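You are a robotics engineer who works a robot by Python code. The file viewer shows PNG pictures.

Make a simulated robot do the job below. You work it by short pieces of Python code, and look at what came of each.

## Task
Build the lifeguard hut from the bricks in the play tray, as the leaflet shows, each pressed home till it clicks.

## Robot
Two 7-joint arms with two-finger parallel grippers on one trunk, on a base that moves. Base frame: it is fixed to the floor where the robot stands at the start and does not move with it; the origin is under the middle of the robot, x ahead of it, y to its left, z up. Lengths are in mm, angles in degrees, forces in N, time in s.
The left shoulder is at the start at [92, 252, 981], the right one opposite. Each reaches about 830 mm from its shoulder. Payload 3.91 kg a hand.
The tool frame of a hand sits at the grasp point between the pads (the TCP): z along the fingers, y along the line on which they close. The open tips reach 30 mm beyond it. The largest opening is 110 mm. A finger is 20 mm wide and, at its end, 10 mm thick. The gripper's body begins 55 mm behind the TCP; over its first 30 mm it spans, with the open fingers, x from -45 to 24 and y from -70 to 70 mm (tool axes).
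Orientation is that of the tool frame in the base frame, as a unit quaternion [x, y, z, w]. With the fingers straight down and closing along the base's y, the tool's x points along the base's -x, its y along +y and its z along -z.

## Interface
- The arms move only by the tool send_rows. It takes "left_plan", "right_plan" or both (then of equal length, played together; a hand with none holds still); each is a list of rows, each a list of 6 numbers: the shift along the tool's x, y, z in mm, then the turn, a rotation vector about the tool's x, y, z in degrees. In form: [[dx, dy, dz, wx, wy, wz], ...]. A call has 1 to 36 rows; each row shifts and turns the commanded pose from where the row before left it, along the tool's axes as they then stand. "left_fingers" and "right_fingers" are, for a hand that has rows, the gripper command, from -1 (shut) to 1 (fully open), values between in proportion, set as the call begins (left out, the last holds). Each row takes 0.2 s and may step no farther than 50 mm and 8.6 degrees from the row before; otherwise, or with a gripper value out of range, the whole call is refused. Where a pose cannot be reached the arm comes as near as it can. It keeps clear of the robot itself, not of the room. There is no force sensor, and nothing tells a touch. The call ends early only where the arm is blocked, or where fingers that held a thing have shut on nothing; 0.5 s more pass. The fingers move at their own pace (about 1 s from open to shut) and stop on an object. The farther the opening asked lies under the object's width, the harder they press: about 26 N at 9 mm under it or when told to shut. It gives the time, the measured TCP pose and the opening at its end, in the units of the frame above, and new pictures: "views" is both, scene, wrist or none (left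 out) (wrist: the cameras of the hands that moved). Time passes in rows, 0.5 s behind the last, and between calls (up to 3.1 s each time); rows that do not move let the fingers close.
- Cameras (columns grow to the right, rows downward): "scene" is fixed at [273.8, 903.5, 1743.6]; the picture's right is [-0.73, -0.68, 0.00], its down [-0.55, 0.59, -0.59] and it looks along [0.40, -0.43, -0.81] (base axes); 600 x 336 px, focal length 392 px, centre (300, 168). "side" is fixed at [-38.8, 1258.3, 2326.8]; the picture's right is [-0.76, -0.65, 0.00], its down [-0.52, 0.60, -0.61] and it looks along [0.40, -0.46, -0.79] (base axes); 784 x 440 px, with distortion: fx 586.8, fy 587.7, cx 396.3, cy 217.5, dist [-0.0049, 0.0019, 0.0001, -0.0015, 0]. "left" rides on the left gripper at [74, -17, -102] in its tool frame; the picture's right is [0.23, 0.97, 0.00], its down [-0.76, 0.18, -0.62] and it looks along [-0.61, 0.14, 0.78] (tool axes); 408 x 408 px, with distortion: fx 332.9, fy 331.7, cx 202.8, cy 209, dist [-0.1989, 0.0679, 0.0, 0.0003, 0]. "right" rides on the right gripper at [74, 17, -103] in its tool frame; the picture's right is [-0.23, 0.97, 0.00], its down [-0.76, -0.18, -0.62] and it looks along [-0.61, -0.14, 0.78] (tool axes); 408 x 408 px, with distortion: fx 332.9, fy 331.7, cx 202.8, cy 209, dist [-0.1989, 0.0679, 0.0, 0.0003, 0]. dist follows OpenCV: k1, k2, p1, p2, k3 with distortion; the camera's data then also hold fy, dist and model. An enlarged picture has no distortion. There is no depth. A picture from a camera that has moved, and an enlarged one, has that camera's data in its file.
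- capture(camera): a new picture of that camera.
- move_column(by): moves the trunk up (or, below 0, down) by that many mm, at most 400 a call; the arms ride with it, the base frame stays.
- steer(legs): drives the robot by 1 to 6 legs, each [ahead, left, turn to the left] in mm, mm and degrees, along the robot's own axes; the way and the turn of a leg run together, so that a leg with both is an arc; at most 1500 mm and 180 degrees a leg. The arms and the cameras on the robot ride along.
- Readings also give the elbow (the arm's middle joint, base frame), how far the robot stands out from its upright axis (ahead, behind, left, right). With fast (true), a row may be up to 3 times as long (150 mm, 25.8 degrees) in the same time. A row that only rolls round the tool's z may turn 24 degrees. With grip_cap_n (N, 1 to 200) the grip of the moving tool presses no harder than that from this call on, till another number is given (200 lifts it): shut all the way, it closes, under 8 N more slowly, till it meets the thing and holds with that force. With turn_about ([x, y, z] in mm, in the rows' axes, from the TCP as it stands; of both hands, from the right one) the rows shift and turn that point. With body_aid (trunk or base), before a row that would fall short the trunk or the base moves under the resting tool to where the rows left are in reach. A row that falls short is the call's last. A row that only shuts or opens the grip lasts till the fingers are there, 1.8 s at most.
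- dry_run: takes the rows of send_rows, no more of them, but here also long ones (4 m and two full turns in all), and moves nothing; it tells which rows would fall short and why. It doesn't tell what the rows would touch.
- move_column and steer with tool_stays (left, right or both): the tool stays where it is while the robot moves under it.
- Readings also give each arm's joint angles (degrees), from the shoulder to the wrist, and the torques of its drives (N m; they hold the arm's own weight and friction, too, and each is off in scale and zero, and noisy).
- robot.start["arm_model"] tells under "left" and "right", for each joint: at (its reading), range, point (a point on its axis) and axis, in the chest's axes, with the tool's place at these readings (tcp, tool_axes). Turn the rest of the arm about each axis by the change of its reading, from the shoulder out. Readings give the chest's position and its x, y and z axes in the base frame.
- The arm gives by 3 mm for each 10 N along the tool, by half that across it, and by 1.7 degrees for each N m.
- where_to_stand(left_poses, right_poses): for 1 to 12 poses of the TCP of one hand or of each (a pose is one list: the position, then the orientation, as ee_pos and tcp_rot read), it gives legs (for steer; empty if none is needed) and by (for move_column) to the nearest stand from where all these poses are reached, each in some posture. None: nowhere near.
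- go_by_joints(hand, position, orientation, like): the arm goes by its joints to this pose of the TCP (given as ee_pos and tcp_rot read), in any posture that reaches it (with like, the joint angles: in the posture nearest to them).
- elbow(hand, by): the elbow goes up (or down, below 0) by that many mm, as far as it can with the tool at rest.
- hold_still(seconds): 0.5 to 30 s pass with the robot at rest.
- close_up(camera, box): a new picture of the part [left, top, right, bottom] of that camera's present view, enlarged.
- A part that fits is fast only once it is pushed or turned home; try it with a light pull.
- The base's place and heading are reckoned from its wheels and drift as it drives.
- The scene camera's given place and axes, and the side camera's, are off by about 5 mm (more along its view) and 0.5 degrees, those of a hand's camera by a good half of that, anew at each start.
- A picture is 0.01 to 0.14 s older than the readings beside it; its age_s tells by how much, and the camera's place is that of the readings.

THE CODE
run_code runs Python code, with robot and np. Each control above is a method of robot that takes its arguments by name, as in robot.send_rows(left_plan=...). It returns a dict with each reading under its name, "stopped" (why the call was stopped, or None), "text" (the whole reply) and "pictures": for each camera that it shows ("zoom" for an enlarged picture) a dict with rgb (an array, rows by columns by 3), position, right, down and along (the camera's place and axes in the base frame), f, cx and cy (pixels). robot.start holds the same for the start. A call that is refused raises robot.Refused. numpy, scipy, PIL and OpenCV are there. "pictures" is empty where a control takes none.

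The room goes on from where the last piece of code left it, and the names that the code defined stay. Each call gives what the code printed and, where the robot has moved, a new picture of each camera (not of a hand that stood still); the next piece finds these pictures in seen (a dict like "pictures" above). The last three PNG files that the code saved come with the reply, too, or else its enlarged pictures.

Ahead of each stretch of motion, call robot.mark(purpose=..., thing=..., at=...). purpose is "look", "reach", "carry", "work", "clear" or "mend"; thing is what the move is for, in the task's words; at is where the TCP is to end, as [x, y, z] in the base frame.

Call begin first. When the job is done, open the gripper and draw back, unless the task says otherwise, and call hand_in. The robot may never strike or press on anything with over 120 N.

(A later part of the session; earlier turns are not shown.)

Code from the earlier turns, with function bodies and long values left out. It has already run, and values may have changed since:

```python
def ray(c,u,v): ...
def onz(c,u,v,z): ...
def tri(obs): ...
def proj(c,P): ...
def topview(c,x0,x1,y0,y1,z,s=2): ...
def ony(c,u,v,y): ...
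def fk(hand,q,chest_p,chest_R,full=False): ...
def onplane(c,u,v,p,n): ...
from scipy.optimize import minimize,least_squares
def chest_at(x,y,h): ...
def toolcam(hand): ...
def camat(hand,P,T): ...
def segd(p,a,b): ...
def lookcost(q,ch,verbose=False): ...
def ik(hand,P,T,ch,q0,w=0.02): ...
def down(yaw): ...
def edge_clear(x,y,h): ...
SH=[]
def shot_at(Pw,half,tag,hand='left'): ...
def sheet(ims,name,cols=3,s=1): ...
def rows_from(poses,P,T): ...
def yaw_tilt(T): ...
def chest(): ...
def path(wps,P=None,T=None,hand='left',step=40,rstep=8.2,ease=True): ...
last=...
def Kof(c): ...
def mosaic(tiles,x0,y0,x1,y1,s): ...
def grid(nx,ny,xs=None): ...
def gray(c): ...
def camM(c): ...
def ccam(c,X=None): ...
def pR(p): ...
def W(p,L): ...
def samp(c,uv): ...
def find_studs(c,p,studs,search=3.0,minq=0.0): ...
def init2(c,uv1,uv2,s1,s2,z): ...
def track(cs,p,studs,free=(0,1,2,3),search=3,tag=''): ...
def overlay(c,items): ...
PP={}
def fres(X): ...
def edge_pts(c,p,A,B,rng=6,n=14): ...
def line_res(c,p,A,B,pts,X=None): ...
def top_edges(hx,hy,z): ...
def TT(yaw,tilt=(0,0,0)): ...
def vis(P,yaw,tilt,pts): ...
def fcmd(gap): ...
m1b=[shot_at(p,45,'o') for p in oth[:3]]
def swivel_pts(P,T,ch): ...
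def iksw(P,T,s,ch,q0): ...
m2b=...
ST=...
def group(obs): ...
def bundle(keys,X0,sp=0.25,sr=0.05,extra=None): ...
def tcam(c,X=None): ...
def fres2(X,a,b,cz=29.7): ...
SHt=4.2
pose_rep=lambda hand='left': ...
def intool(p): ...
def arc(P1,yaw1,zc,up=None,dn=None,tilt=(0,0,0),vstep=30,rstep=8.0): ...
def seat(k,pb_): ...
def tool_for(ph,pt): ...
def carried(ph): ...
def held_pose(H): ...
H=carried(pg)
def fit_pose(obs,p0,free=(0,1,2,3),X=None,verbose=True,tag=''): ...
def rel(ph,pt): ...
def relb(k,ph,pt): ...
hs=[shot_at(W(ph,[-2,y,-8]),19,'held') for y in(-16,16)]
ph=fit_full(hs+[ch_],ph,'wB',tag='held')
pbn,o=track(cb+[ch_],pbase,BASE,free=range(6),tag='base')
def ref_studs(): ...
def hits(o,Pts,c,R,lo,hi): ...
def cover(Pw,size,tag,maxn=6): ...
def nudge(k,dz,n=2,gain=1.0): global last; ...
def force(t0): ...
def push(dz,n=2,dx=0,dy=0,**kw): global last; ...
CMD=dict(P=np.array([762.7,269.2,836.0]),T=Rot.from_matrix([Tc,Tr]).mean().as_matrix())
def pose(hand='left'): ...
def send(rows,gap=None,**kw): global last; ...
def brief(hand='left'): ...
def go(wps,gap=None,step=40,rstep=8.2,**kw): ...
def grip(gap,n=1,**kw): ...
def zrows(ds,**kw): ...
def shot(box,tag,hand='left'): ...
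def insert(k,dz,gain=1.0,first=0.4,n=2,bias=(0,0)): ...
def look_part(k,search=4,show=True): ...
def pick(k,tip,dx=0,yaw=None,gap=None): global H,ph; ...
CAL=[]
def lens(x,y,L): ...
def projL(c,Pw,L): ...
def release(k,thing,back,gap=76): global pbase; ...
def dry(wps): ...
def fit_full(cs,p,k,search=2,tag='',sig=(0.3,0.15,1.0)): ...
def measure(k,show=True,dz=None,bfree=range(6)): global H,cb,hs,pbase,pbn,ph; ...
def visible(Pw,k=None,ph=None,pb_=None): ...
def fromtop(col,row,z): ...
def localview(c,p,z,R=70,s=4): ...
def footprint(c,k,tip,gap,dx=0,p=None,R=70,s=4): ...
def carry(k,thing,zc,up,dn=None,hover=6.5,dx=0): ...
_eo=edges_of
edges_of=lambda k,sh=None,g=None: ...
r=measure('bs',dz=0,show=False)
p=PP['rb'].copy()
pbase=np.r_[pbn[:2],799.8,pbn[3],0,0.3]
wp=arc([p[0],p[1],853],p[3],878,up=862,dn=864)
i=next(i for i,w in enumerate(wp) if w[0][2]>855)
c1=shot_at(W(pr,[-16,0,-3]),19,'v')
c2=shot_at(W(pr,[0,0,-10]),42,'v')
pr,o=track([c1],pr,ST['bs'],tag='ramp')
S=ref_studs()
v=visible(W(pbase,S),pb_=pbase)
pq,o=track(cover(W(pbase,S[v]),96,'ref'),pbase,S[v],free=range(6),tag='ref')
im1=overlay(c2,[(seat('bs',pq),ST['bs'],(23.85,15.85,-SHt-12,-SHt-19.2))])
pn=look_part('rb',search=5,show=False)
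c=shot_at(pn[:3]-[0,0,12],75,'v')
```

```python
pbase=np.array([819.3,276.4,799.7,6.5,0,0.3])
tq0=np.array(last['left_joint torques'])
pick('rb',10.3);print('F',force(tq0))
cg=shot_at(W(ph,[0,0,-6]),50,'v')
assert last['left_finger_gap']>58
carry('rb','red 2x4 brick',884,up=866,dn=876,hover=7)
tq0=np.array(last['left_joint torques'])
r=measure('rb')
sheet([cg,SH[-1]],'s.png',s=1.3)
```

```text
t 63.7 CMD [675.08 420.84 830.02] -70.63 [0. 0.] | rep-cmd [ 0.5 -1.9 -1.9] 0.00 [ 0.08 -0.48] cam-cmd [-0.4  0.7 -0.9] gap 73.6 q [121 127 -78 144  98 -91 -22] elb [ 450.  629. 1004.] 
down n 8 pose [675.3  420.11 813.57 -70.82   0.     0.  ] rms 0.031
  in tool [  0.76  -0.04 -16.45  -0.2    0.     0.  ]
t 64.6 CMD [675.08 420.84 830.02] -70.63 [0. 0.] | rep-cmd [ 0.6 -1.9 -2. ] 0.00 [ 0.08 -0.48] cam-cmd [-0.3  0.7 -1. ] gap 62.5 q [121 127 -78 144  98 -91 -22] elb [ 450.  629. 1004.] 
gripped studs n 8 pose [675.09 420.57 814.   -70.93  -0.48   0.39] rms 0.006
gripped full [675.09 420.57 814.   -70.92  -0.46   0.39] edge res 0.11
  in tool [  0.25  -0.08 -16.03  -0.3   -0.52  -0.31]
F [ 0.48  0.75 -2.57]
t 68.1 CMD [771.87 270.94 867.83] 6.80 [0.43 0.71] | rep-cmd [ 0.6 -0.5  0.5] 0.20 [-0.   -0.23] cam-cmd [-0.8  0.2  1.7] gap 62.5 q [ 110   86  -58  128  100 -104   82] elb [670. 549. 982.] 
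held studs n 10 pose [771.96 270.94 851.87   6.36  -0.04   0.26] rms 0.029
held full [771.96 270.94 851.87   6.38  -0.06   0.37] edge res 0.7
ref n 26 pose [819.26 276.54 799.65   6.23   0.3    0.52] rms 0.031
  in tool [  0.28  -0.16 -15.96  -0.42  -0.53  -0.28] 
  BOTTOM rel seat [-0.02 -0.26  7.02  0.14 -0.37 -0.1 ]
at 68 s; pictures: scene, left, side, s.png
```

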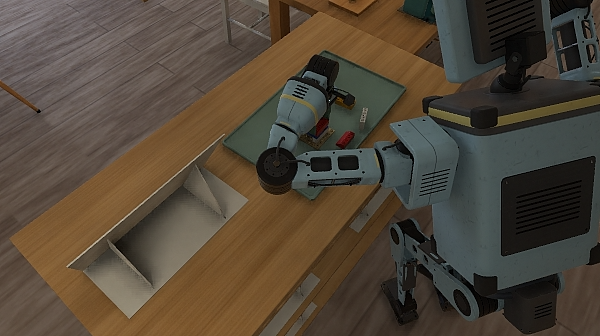

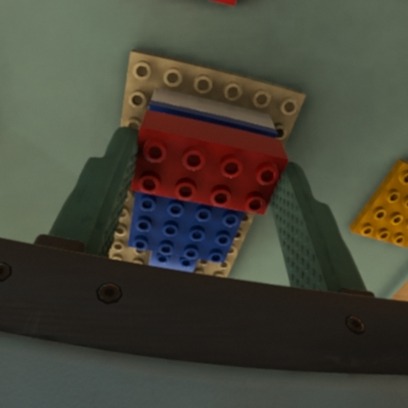

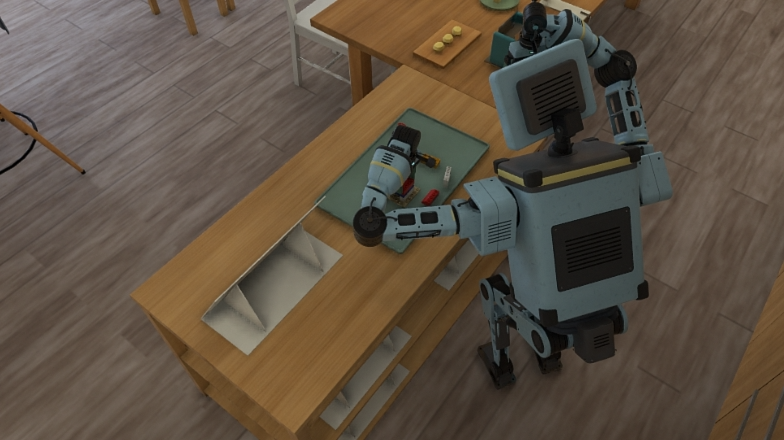

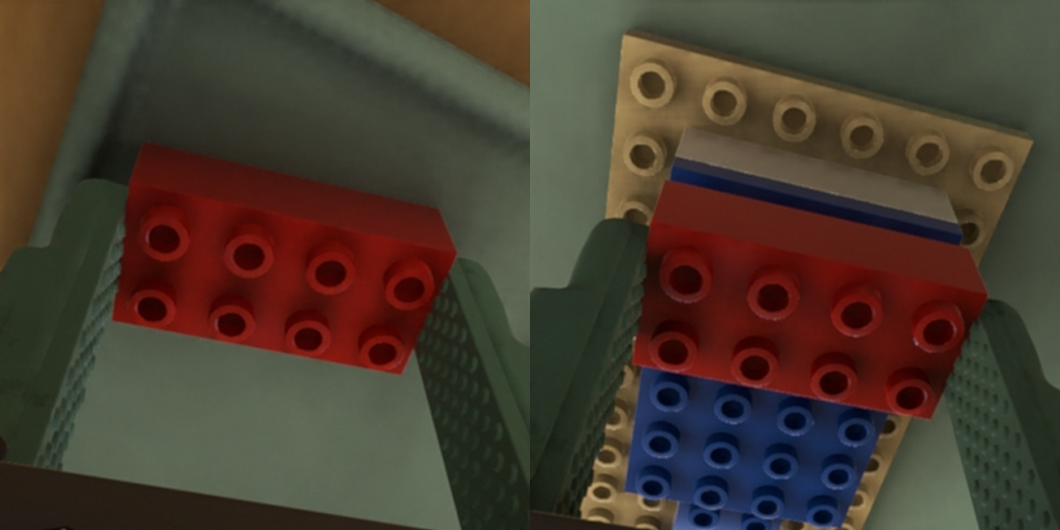

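```python
zseat=CMD['P'][2]-r[2]-0.2
robot.mark(purpose='work',thing='red 2x4 brick',at=[*CMD['P'][:2].tolist(),zseat])
insert('rb',1.0,first=1.8,bias=(0.1,0.0),gain=0.8)
r=measure('rb',show=False,dz=3)
if r[2]<3.5 and np.abs(r[:2]).max()<0.8:
    zrows([4.5,4.5,4.5])
    r=measure('rb',dz=0)
```

```text
row [-0.16 -0.01  1.8  -0.3   0.08  0.11]
t 68.8 CMD [771.96 270.99 861.81] 6.68 [0.72 0.83] | rep-cmd [-0.5  0.9  1.5] 0.32 [-0.29 -0.46] cam-cmd [-0.9  0.2  5.3] gap 62.5 q [ 110   86  -58  129   99 -103   82] elb [668. 552. 982.] 
F [-0.49  0.34  7.01]
held studs n 10 pose [772.05 271.07 845.84   6.29   0.21   0.6 ] rms 0.031
held full [772.06 271.07 845.81   6.3    0.21   0.62] edge res 0.31
ref n 22 pose [818.92 276.45 797.64   6.3    0.28   0.5 ] rms 0.032
  in tool [  0.32  -0.15 -15.99  -0.38  -0.53  -0.15] 
  BOTTOM rel seat [ 0.39  0.05  2.98 -0.   -0.05  0.12]
t 69.7 CMD [771.96 270.99 848.31] 6.68 [0.72 0.83] | rep-cmd [-0.7 -0.8 12.6] 0.32 [-0.15 -0.79] cam-cmd [-1.6  0.8 12.2] gap 62.5 q [ 109   86  -58  129   98 -102   82] elb [668. 552. 982.] 
F [ 0.41  1.5  28.78]
held studs n 10 pose [772.05 271.1  832.45   6.29   0.09   0.44] rms 0.033
held full [772.06 271.1  832.42   6.29   0.08   0.46] edge res 0.49
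ref n 22 pose [818.79 276.37 787.41   6.32   0.09   0.92] rms 0.028
  in tool [  0.31  -0.12 -15.88  -0.4   -0.68  -0.3 ] 
  BOTTOM rel seat [ 0.46  0.04 -0.53 -0.04 -0.06 -0.46]
at 70 s; pictures: scene, left, side, s.png
```

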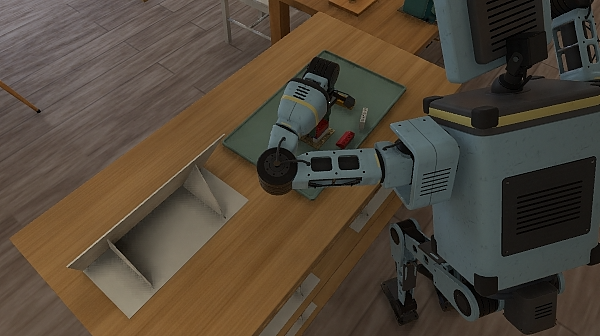

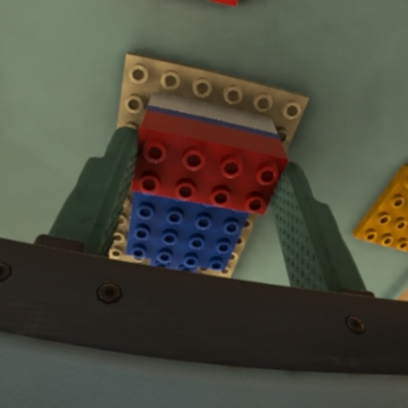

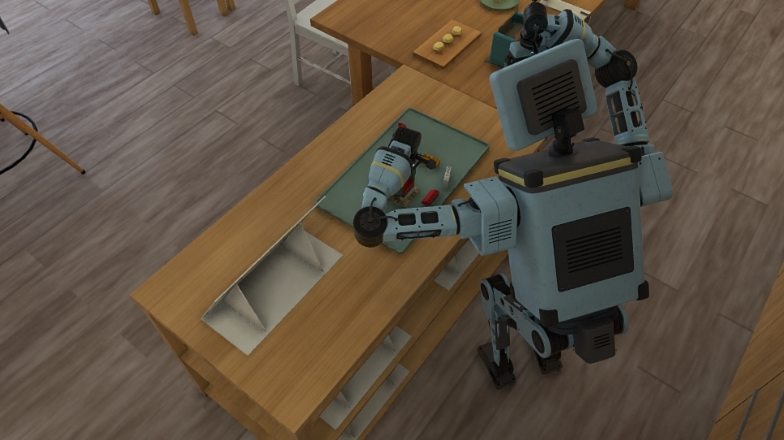

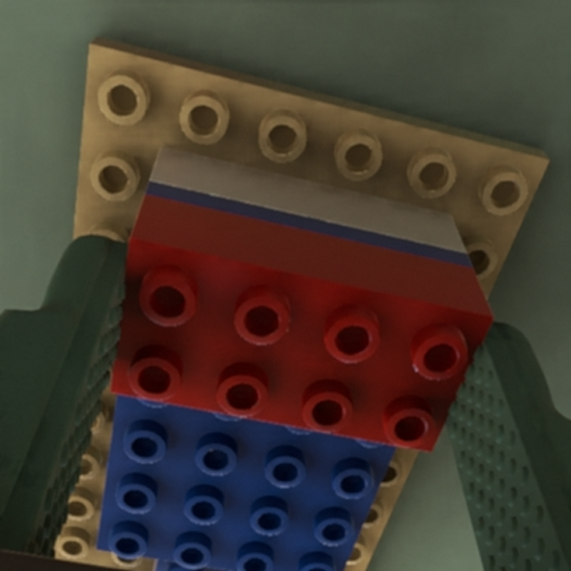

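```python
def f(x):
    ps_=x[2:].reshape(-1,6)
    return np.concatenate([((proj(ccam(c),W(p,s))-204)*(1+x[:2]/100)+204-uv).ravel() for p,(p0,G) in zip(ps_,CAL) for c,s,uv in G])
r_=least_squares(f,np.r_[0,0,np.concatenate([p for p,_ in CAL])],loss='soft_l1',f_scale=0.3);print(r_.x[:2],np.sqrt(np.mean(r_.fun**2)));ZS=r_.x[:2]/100
d=zseat+1.7-CMD['P'][2]
zrows([-d*0.4,-d*0.4,-d*0.2])
r=measure('rb',dz=0,show=False)
```

```text
[-0.01 -0.14] 0.17445760372373995
t 70.5 CMD [771.96 270.99 862.31] 6.68 [0.72 0.83] | rep-cmd [-1.  -0.8 -1. ] 0.32 [ 0.04 -0.21] cam-cmd [-1.3  1.6  2.6] gap 62.5 q [ 109   86  -57  129   99 -103   82] elb [670. 550. 980.] 
F [-0.15  0.15 -0.99]
held studs n 10 pose [772.02 271.07 846.52   6.22  -0.02   0.27] rms 0.03
held full [772.02 271.08 846.51   6.22  -0.03   0.34] edge res 0.33
ref n 22 pose [818.82 276.36 801.47   6.33   0.09   0.82] rms 0.031
  in tool [  0.27  -0.14 -15.79  -0.46  -0.81  -0.4 ] 
  BOTTOM rel seat [ 0.46 -0.02 -0.43 -0.11 -0.18 -0.46]
at 71 s; pictures: scene, side, 450_zoom.png, 451_zoom.png, 452_zoom.png
```

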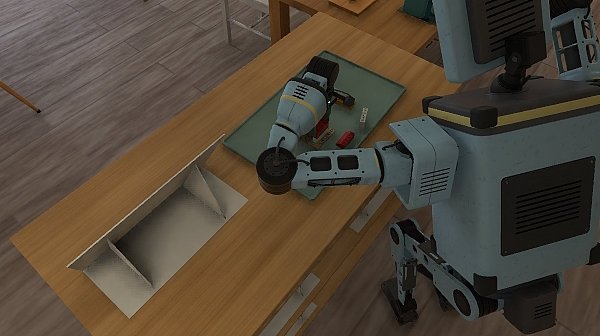

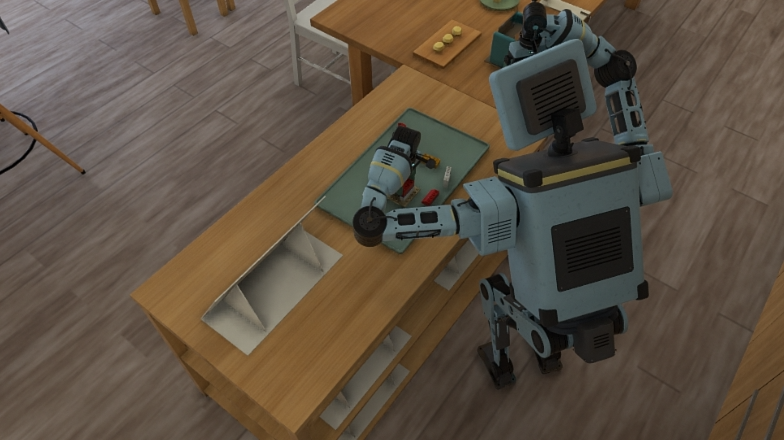

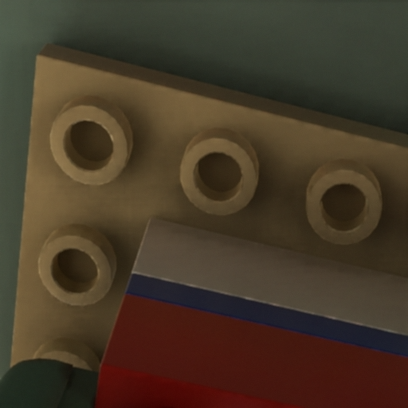

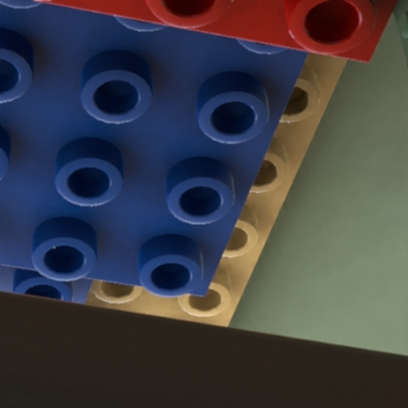

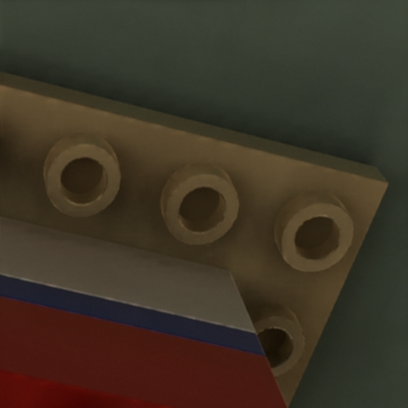

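```python
release('rb','red 2x4 brick',1.8);pbase=np.r_[pbn[:2],799.7,pbn[3],0,0.3]
p=PP['win'];p[2]=831.8
robot.mark(purpose='reach',thing='window',at=[p[0],p[1],831])
go(arc([p[0],p[1],870],p[3],890,up=882,dn=880))
pn=look_part('win',search=5,show=False)
c=shot_at(pn[:3]-[0,0,22],70,'v');c2=shot_at(pn[:3]-[0,0,22],42,'v')
sheet([c2,footprint(c,'win',12,76)],'s.png')
```

```text
t 71.2 CMD [771.96 270.99 860.51] 6.68 [0.72 0.83] | rep-cmd [ 1.2  0.1 -0.3] 0.20 [-0.04 -0.67] cam-cmd [0.8 0.2 1.4] gap 62.5 q [ 109   86  -58  129   98 -103   82] elb [666. 551. 980.] 
F [-0.12 -0.19  2.57]
t 71.8 CMD [771.96 270.99 860.51] 6.68 [0.72 0.83] | rep-cmd [ 1.1  0.3 -0.2] 0.20 [-0.16 -0.68] cam-cmd [0.7 0.2 1.5] gap 76.4 q [ 109   86  -58  129   98 -103   82] elb [670. 551. 983.] 
t 74.1 CMD [704.93 127.63 870.  ] 28.14 [0. 0.] | rep-cmd [ 0.5 -0.5  0.1] 0.21 [-0.08 -0.61] cam-cmd [-1.2  0.4  2. ] gap 76.4 q [ 125   58  -71  133  100 -103  135] elb [761. 419. 985.] 
win n 5 pose [705.05 127.13 832.08  27.82   0.     0.  ] rms 0.019
  shift [ 0.11 -0.5   0.28 -0.33]
at 74 s; pictures: scene, left, side, s.png
```

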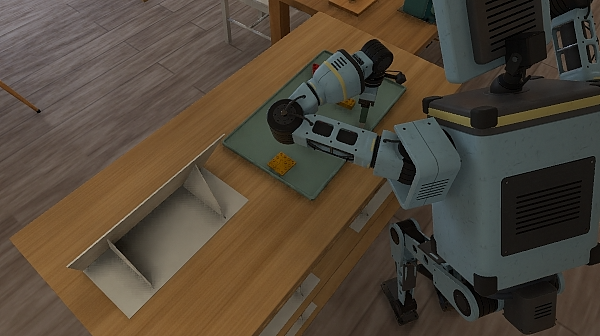

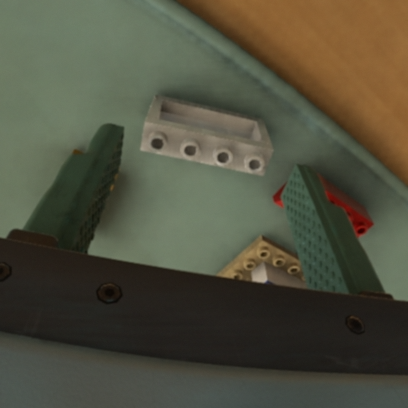

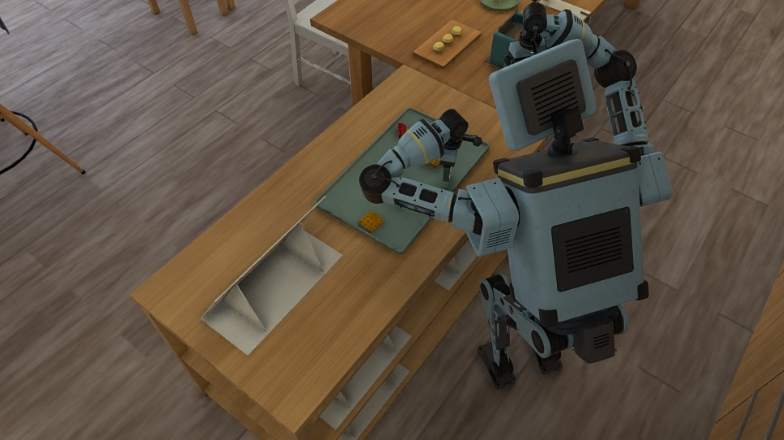

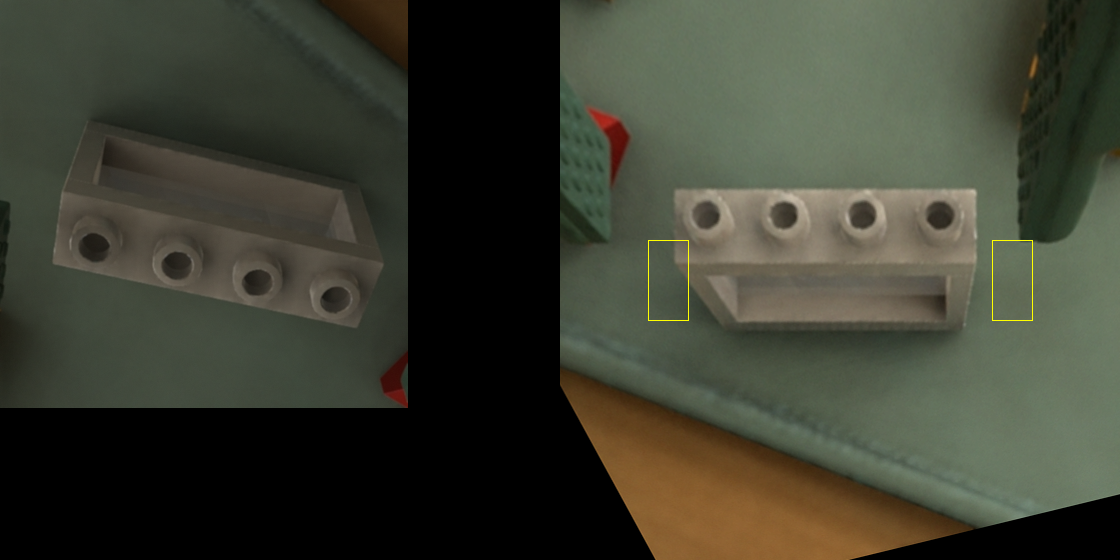

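```python
PP['win'][4:]=[0,0.3]
tq0=np.array(last['left_joint torques'])
pick('win',12);print('F',force(tq0))
cg=shot_at(W(ph,[0,0,-16]),50,'v')
assert last['left_finger_gap']>58
carry('win','window',903,up=882,dn=897,hover=7)
tq0=np.array(last['left_joint torques'])
r=measure('win')
sheet([cg,SH[-1],overlay(SH[-1],[(ph,ST['win'],(7.85,31.85,-SHt,-SHt-38.4))])],'s.png',s=1.3)
```

```text
t 75.1 CMD [705.04 127.13 831.48] 27.82 [0. 0.] | rep-cmd [ 2.   0.4 -3. ] 0.06 [ 0.03 -0.58] cam-cmd [2.1 1.  0.5] gap 76.4 q [ 120   59  -74  134   94 -100  133] elb [757. 425. 967.] 
down n 4 pose [703.63 127.14 832.98  27.56   0.     0.3 ] rms 0.026
  in tool [-1.25  0.67  1.5  -0.25  0.14  0.27]
t 76.0 CMD [705.04 127.13 831.48] 27.82 [0. 0.] | rep-cmd [ 1.3 -0.2 -1.1] 0.06 [ 0.03 -0.58] cam-cmd [1.5 1.  0.7] gap 63.0 q [ 120   59  -74  134   94 -100  133] elb [757. 425. 967.] 
gripped studs n 4 pose [704.12 126.23 832.22  27.84   0.     0.3 ] rms 0.025
gripped full [704.13 126.23 832.19  27.92  -0.34   1.18] edge res 0.33
  in tool [-1.22 -0.37  0.71  0.1   0.25  1.2 ]
F [-0.02  0.66  2.62]
t 79.1 CMD [812.49 276.03 870.05] 6.23 [-0.17 -0.87] | rep-cmd [ 0.   1.1 -1.3] 0.20 [ 0.11 -0.16] cam-cmd [-0.6  1.3  0.3] gap 62.8 q [ 119   84  -67  121   96 -103   75] elb [677. 543. 984.] 
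held studs n 4 pose [811.35 275.54 870.72   6.36  -0.05   0.35] rms 0.016
held full [811.37 275.54 870.68   6.43   0.14  -0.43] edge res 1.52
ref n 24 pose [819.55 275.99 800.21   6.45  -0.04   0.17] rms 0.027
  in tool [-1.16 -0.36  0.64  0.2   0.35  0.4 ] 
  BOTTOM rel seat [ 0.07  0.53  6.45 -0.02  0.11 -0.62]
at 79 s; pictures: scene, left, side, s.png
```

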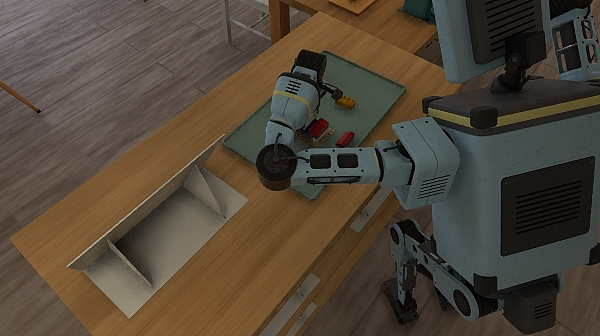

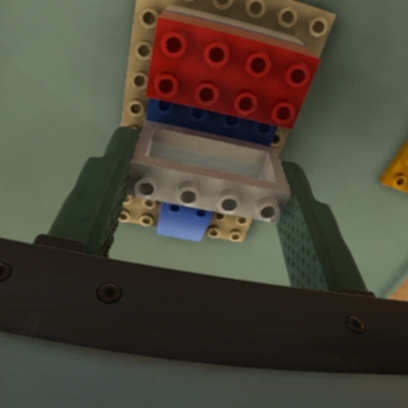

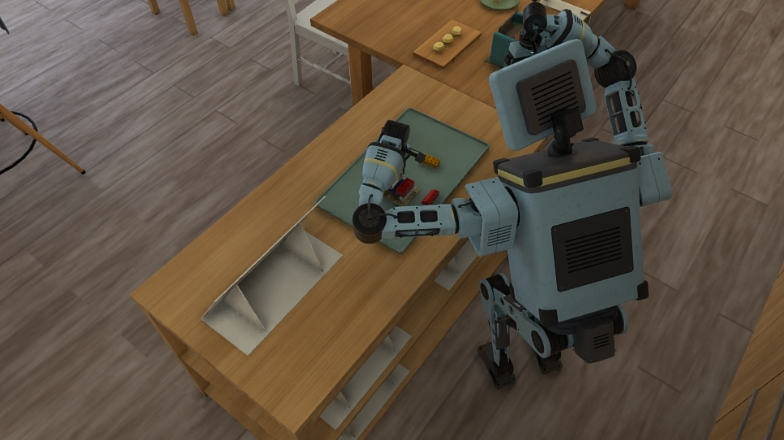

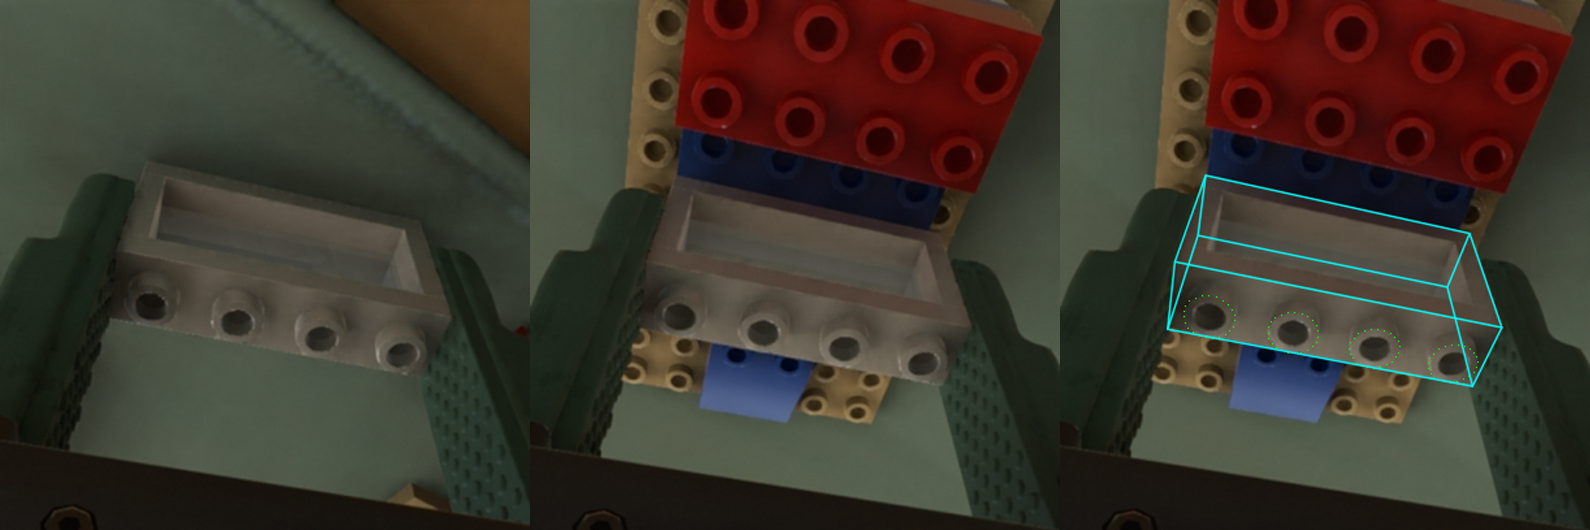

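```python
ce=shot_at(W(ph,[-8,0,-30]),14,'v')
for c in hs+[ce]:
    print([np.round(np.median(line_res(c,ph,*e,pt)),2) if len(pt)>2 else None for e in edges_of('win') for pt in [edge_pts(c,ph,*e,rng=6,n=24)]],c['f'])
# the same in-hand pose, laid over the picture taken at the grasp
Rg=cg['T']@H[1];yg,rvg=yaw_tilt(Rg@np.diag([-1,1,-1.]));pgw=np.r_[cg['P']+cg['T']@H[0],yg,np.degrees(rvg[:2])];print(pgw)
print([np.round(np.median(line_res(cg,pgw,*e,edge_pts(cg,pgw,*e,rng=4,n=24))),2) for e in edges_of('win')])
sheet([ce,overlay(ce,[(ph,ST['win'],(7.85,31.85,-SHt,-SHt-38.4))])],'s.png',s=1.3)
```

```text
[None, np.float64(-2.1), np.float64(-1.6)] 1586.3
[np.float64(-0.2), np.float64(1.6), None] 1535.4
[None, np.float64(-1.6), np.float64(-1.4)] 1582.8
[np.float64(0.4), np.float64(-1.5), None] 1533.7
[np.float64(0.1), np.float64(-3.0), None] 1929.0
[704.19 126.27 832.12  28.02   0.12   0.52]
[np.float64(0.1), np.float64(-0.8), np.float64(-0.2)]
at 79 s; pictures: s.png
```

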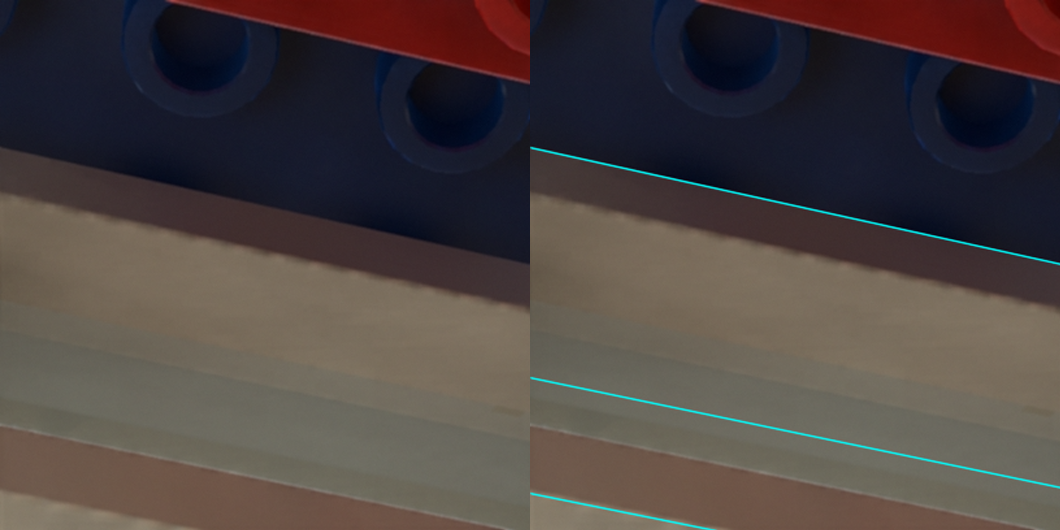

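```python
def press(k,thing,depth,bias=(0.15,0.03),gain=0.9,pull=1.7):
    global zseat,r
    r=relb(k,ph,seat(k,pbn));zseat=CMD['P'][2]-r[2]-0.25;z0=intool(ph)[2]
    robot.mark(purpose='work',thing=thing,at=[*CMD['P'][:2].tolist(),float(zseat)])
    insert(k,1.0,first=max(0.3,r[2]-5.3),bias=bias,gain=gain)
    r=measure(k,show=False,dz=3)
    if not(r[2]<3.5 and np.abs(r[:2]).max()<0.85): measure(k,dz=3);print('NOT ENTERED');return False
    zrows([(depth+1)/3]*3)
    r=measure(k,dz=0)
    if r[2]>0.15: print('NOT HOME');return False
    zseat-=intool(ph)[2]-z0;d=zseat+pull-CMD['P'][2]
    zrows([-d*0.4,-d*0.4,-d*0.2])
    r=measure(k,dz=0);print('base z under pull',pbn[2],'free',pbase[2])
    return r[2]<0.15
print(press('win','window',8.5))
```

```text
row [-0.47 -0.37  1.17  0.1   0.56 -0.02]
t 79.8 CMD [813.   275.71 864.59] 6.25 [-0.33 -0.33] | rep-cmd [0.6 0.1 2.2] 0.18 [-0.09 -0.38] cam-cmd [-0.7  1.5  3.2] gap 62.8 q [ 118   84  -67  121   96 -102   75] elb [673. 544. 984.] 
F [-0.24  0.54  3.13]
held studs n 4 pose [811.92 275.25 865.21   6.42  -0.02   0.11] rms 0.02
held full [811.93 275.25 865.17   6.49   0.07   0.14] edge res 1.7
ref n 29 pose [819.32 276.05 797.92   6.37   0.11   0.29] rms 0.032
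  in tool [-1.11 -0.34  0.59  0.24  0.45  0.42] 
  BOTTOM rel seat [ 0.35  0.15  3.22  0.12 -0.05 -0.14]
t 80.7 CMD [813.   275.71 855.09] 6.25 [-0.33 -0.33] | rep-cmd [ 0.7 -0.6  6.6] 0.18 [ 0.04 -0.61] cam-cmd [-0.1  1.3  9.6] gap 62.8 q [ 118   84  -67  121   96 -102   75] elb [673. 545. 980.] 
F [-1.44  2.75 16.55]
held studs n 4 pose [811.9  275.24 855.74   6.47   0.07   0.14] rms 0.015
held full [811.92 275.24 855.71   6.54   0.17   0.14] edge res 1.92
ref n 25 pose [819.24 276.02 792.     6.35  -0.06   0.43] rms 0.036
  in tool [-1.13 -0.35  0.62  0.29  0.55  0.4 ] 
  BOTTOM rel seat [ 0.39  0.17 -0.34  0.18  0.19 -0.32]
t 81.5 CMD [813.   275.71 865.07] 6.25 [-0.33 -0.33] | rep-cmd [ 0.9 -1.1 -0.2] 0.06 [-0.32 -0.4 ] cam-cmd [-0.4 -0.3  0.8] gap 62.8 q [ 118   84  -66  121   96 -102   75] elb [676. 544. 982.] 
F [ 0.78  0.13 -2.65]
held studs n 4 pose [811.94 275.25 865.67   6.54   0.17   0.14] rms 0.011
held full [811.95 275.25 865.65   6.58   0.22   0.17] edge res 1.91
ref n 25 pose [819.24 276.01 801.97   6.35  -0.06   0.42] rms 0.036
  in tool [-1.1  -0.35  0.58  0.33  0.6   0.43] 
  BOTTOM rel seat [ 0.41  0.22 -0.37  0.23  0.25 -0.28]
base z under pull 801.9653022855746 free 800.2080723589976
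True
at 82 s; pictures: scene, left, side, s.png
```

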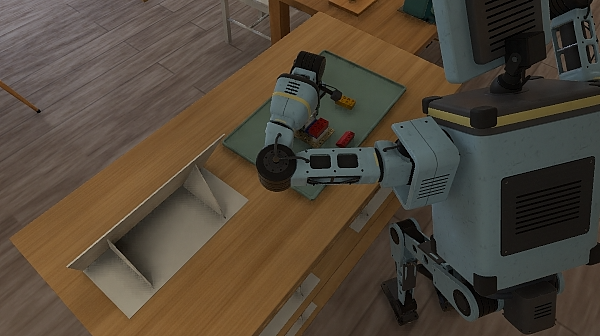

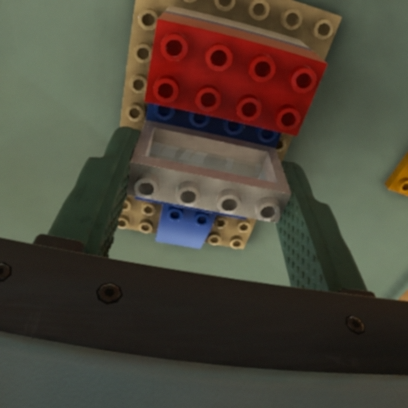

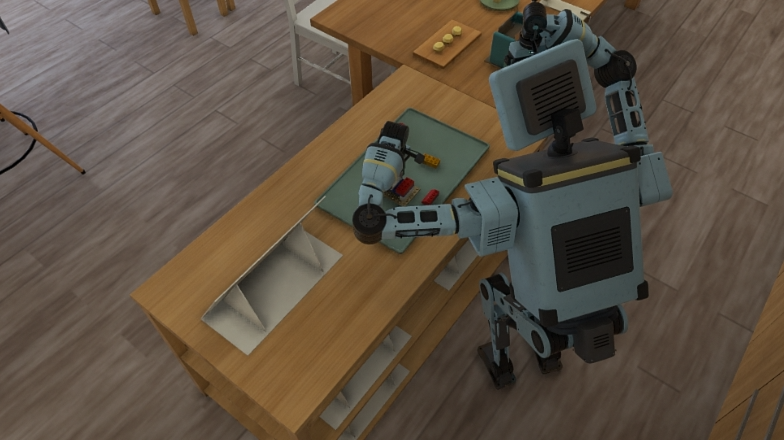

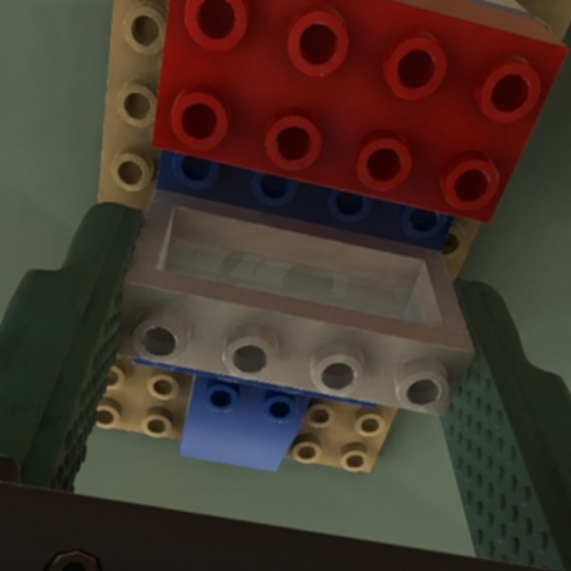

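```python
release('win','window',1.7);pbase=np.r_[pbn[:2],799.9,pbn[3],0,0.3]
p=PP['yb'];p[2]=812
robot.mark(purpose='reach',thing='yellow 2x4 brick',at=[p[0],p[1],826])
go(arc([p[0],p[1],852],p[3],903,up=901,dn=866))
pn=look_part('yb',search=5,show=False)
c=shot_at(pn[:3]-[0,0,12],70,'v')
sheet([overlay(c,[(pn,ST['yb'],(16,32,-SHt,-SHt-19.2))]),footprint(c,'yb',7,76)],'s.png')
```

```text
t 82.0 CMD [813.   275.71 863.37] 6.25 [-0.33 -0.33] | rep-cmd [ 1.4 -1.1  0.5] 0.06 [-0.2  -0.51] cam-cmd [-0.4  0.9  2.3] gap 62.8 q [ 118   84  -67  121   96 -102   75] elb [676. 544. 982.] 
F [ 0.44 -0.24 -0.92]
t 82.6 CMD [813.   275.71 863.37] 6.25 [-0.33 -0.33] | rep-cmd [ 1.4 -1.   0.5] 0.06 [-0.2  -0.51] cam-cmd [-0.4  1.   2.3] gap 75.9 q [ 118   84  -67  121   96 -102   75] elb [676. 544. 982.] 
t 86.1 CMD [802.12  99.84 852.  ] -77.22 [0. 0.] | rep-cmd [ 2.4 -0.7 -0.4] 0.29 [-0.27 -0.52] cam-cmd [-0.2  1.   1.5] gap 75.9 q [ 121   54  -73  112   92 -103   12] elb [767. 402. 972.] 
yb n 10 pose [800.9  100.81 811.46 -77.38   0.     0.  ] rms 0.027
  shift [-1.22  0.97 -0.54 -0.16]
at 86 s; pictures: scene, left, side, s.png
```

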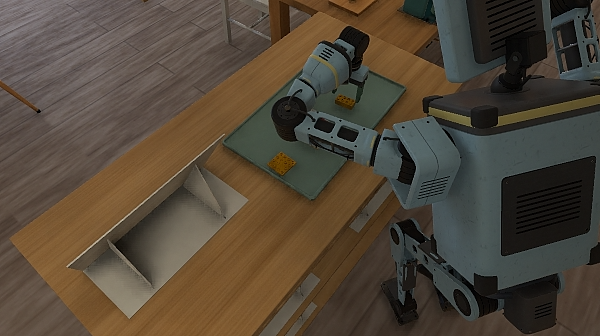

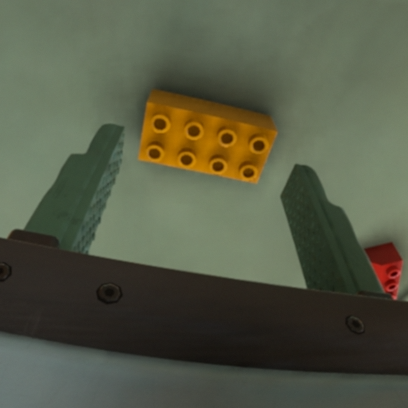

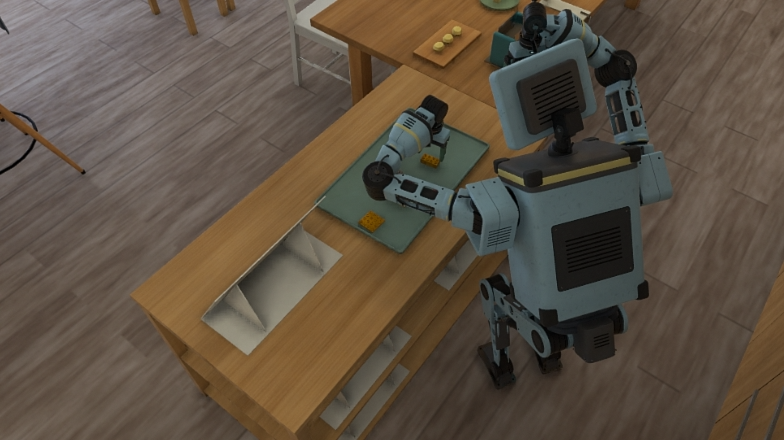

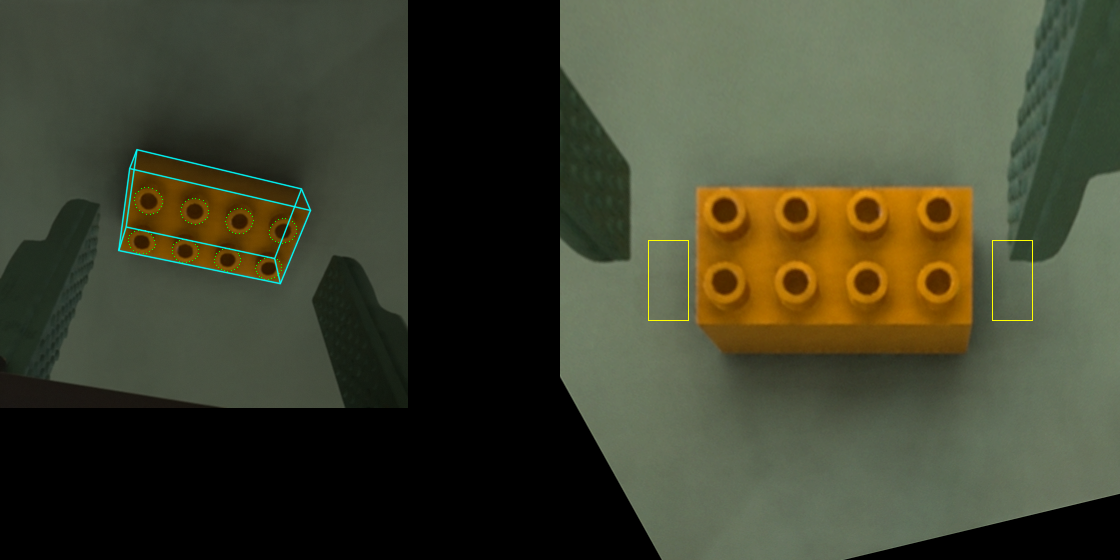

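```python
pick('yb',7)
assert last['left_finger_gap']>58
carry('yb','yellow 2x4 brick',908,up=855,dn=904,hover=7)
tq0=np.array(last['left_joint torques'])
r=measure('yb')
```

```text
t 87.0 CMD [800.9  100.81 825.06] -77.38 [0. 0.] | rep-cmd [ 1.5 -1.  -0.1] -0.03 [-0.09 -0.66] cam-cmd [-0.3  0.8  1.7] gap 75.9 q [ 118   55  -74  113   89 -100   12] elb [768. 402. 963.] 
down n 8 pose [801.47 100.35 812.03 -77.38   0.     0.  ] rms 0.035
  in tool [  0.57   0.45 -13.03  -0.01  -0.    -0.  ]
t 88.0 CMD [800.9  100.81 825.06] -77.38 [0. 0.] | rep-cmd [ 1.5 -1.1 -0.3] -0.03 [-0.09 -0.66] cam-cmd [-0.3  0.7  1.5] gap 62.6 q [ 118   55  -74  113   89 -100   12] elb [767. 403. 959.] 
gripped studs n 8 pose [800.86 100.73 812.24 -77.39  -0.61   0.28] rms 0.015
gripped full [800.86 100.74 812.24 -77.39  -0.54   0.29] edge res 2.24
  in tool [  0.06  -0.05 -12.82  -0.01  -0.4   -0.46]
t 91.6 CMD [772.09 270.74 884.02] 6.36 [0.3  0.85] | rep-cmd [ 0.5 -0.7  1.3] 0.29 [-0.1  -0.27] cam-cmd [-1.1  0.2  1.2] gap 62.6 q [ 124   85  -69  128  102 -105   82] elb [671. 547. 992.] 
held studs n 10 pose [771.89 270.65 871.42   6.26  -0.22   0.55] rms 0.028
held full [771.87 270.65 871.44   6.26  -0.25   0.66] edge res 0.52
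ref n 17 pose [820.08 275.87 799.57   6.4    0.12   0.25] rms 0.034
  in tool [ -0.05  -0.16 -12.58  -0.11  -0.57  -0.13] 
  BOTTOM rel seat [-0.98  0.24  7.67 -0.14 -0.33  0.44]
at 92 s; pictures: scene, left, side, s.png
```

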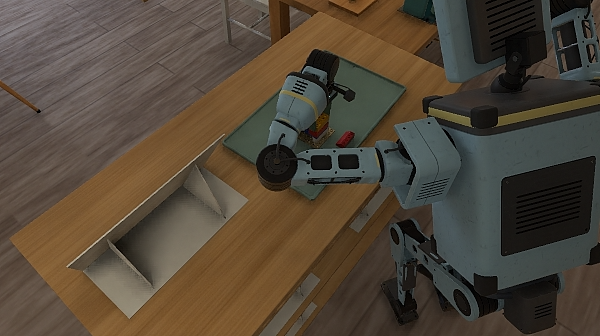

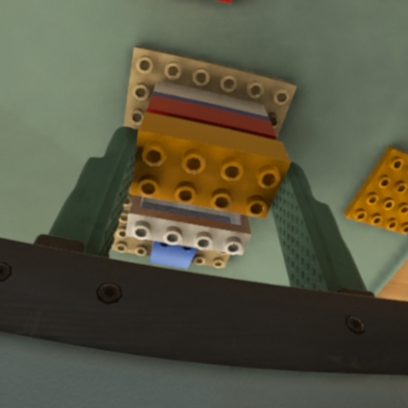

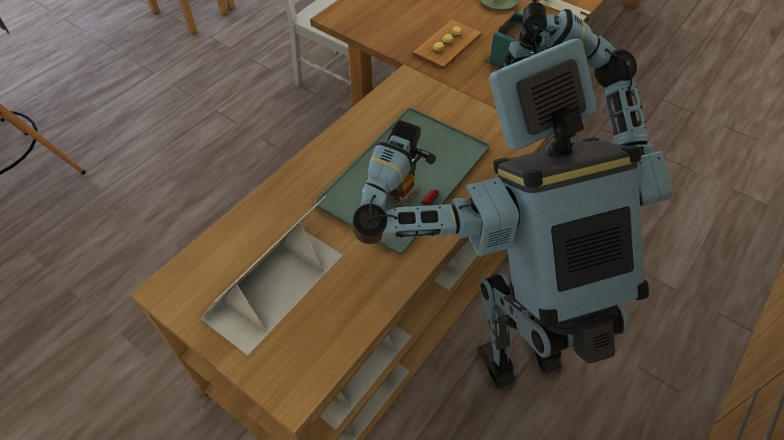

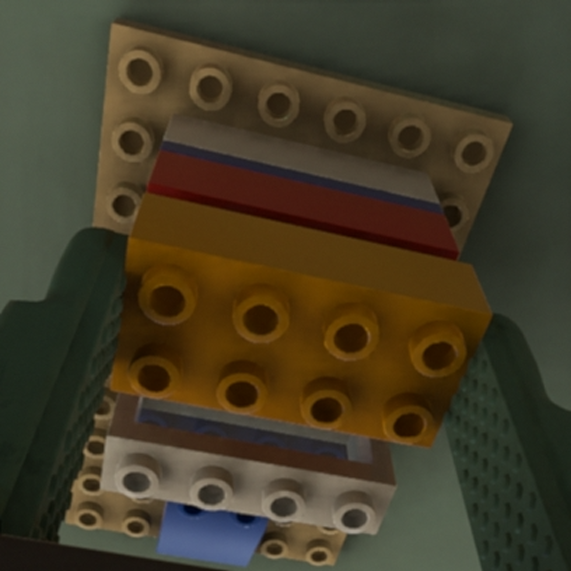

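```python
print(press('yb','yellow 2x4 brick',12.5,bias=(0.05,0.0),gain=0.85))
```

```text
row [-0.65 -0.39  2.36 -0.28 -0.38 -0.13]
t 92.4 CMD [772.72 270.45 877.35] 6.48 [0.62 0.51] | rep-cmd [ 0.6 -0.   2.6] 0.05 [-0.17 -0.37] cam-cmd [-0.4 -0.   2.4] gap 62.6 q [ 124   85  -70  128  101 -105   82] elb [670. 546. 990.] 
F [-0.52 -0.46  5.95]
held studs n 9 pose [772.55 270.38 864.85   6.48   0.2    0.36] rms 0.017
held full [772.53 270.38 864.87   6.47   0.19   0.4 ] edge res 0.69
ref n 18 pose [819.42 275.81 797.1    6.45   0.08   0.42] rms 0.039
  in tool [ -0.11  -0.2  -12.48  -0.01  -0.44  -0.06] 
  BOTTOM rel seat [ 0.32  0.05  3.43  0.03  0.11 -0.03]
t 93.3 CMD [772.72 270.45 863.85] 6.48 [0.62 0.51] | rep-cmd [ 0.6  0.2 12.6] -0.06 [-0.03 -0.82] cam-cmd [-0.4  2.  14.3] gap 62.6 q [ 123   85  -70  128  100 -104   82] elb [669. 547. 988.] 
F [ 0.16  1.93 28.84]
held studs n 10 pose [772.58 270.41 851.37   6.39   0.19   0.3 ] rms 0.028
held full [772.56 270.41 851.39   6.38   0.16   0.39] edge res 0.51
ref n 19 pose [819.22 275.92 786.98   6.43   0.2    0.69] rms 0.036
  in tool [ -0.07  -0.17 -12.46  -0.1   -0.46  -0.07] 
  BOTTOM rel seat [ 0.39  0.03 -0.14 -0.05 -0.06 -0.3 ]
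t 94.1 CMD [772.72 270.45 877.68] 6.48 [0.62 0.51] | rep-cmd [ 1.5 -1.2 -0.9] 0.05 [ 0.06 -0.36] cam-cmd [0.5 1.  0.5] gap 62.6 q [ 123   85  -69  128  100 -104   82] elb [668. 548. 988.] 
F [ 0.6  -0.56 -0.77]
held studs n 10 pose [772.61 270.42 865.18   6.42   0.17   0.39] rms 0.031
held full [772.6  270.42 865.19   6.4    0.14   0.46] edge res 0.7
ref n 19 pose [819.24 275.91 800.87   6.44   0.2    0.61] rms 0.036
  in tool [ -0.03  -0.16 -12.49  -0.08  -0.48   0.  ] 
  BOTTOM rel seat [ 0.44  0.04 -0.17 -0.04 -0.08 -0.15]
base z under pull 800.8703537213305 free 799.5663807550065
True
at 94 s; pictures: scene, left, side, s.png
```

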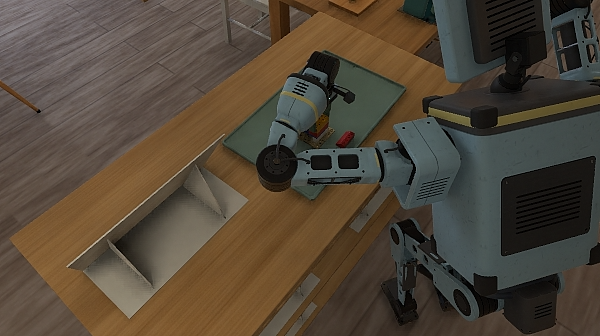

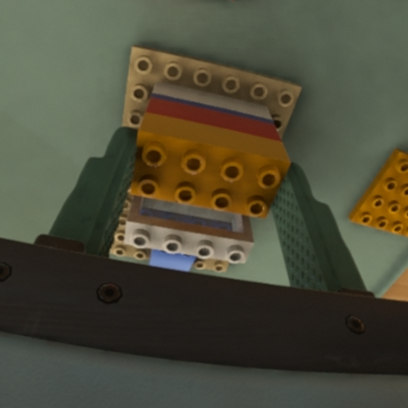

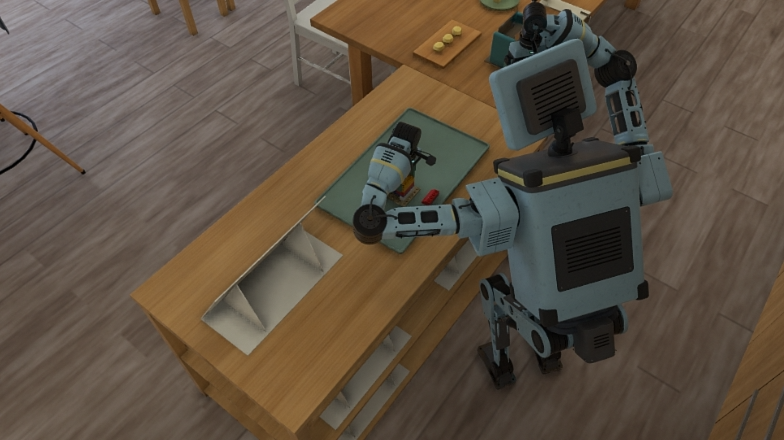

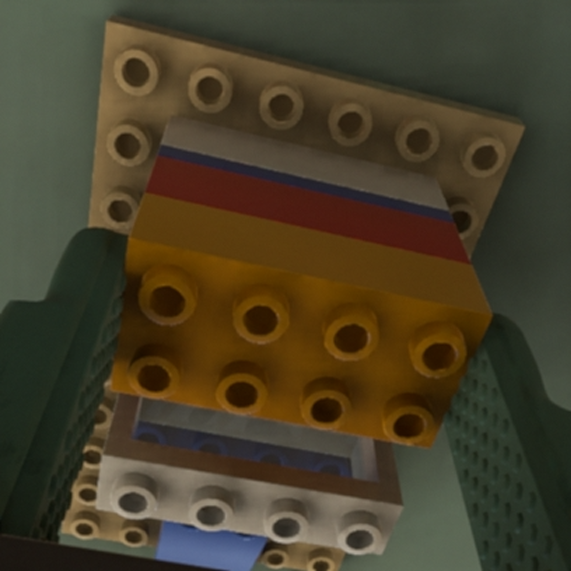

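```python
release('yb','yellow 2x4 brick',1.5);pbase=np.r_[pbn[:2],799.6,pbn[3],0,0.3]
p=PP['yp'];p[2]=799.8;p[1]+=1
robot.mark(purpose='reach',thing='yellow plate',at=[p[0],p[1],820])
go(arc([p[0],p[1]-2.7,842],p[3],904,up=901,dn=862))
pn=look_part('yp',search=5,show=False)
c=shot_at(pn[:3]-[0,0,8],70,'v')
sheet([overlay(c,[(pn,ST['yp'],(32,32,-SHt,-SHt-6.4))]),footprint(c,'yp',1.2,76,dx=-2.7)],'s.png')
```

```text
t 94.5 CMD [772.72 270.45 876.18] 6.48 [0.62 0.51] | rep-cmd [ 1.1 -0.6  0. ] 0.05 [-0.05 -0.48] cam-cmd [ 0.2 -0.4  3. ] gap 62.6 q [ 123   85  -69  128  100 -104   82] elb [670. 551. 991.] 
F [-0.09 -0.92  1.06]
t 95.1 CMD [772.72 270.45 876.18] 6.48 [0.62 0.51] | rep-cmd [ 1.1 -0.6  0.1] 0.05 [-0.03 -0.71] cam-cmd [ 0.2 -0.4  3. ] gap 76.6 q [ 123   85  -69  128  100 -104   82] elb [670. 551. 991.] 
t 98.7 CMD [778.75 429.79 842.  ] 92.33 [0. 0.] | rep-cmd [ 0.5 -0.5 -0.6] 0.43 [ 0.25 -0.4 ] cam-cmd [-0.   0.9  1. ] gap 76.6 q [124 111 -78 123  95 -96 136] elb [542. 619. 990.] 
yp n 24 pose [778.73 430.88 799.82  91.8    0.     0.  ] rms 0.036
  shift [-0.01 -1.61  0.02 -0.53]
at 99 s; pictures: scene, left, side, s.png
```

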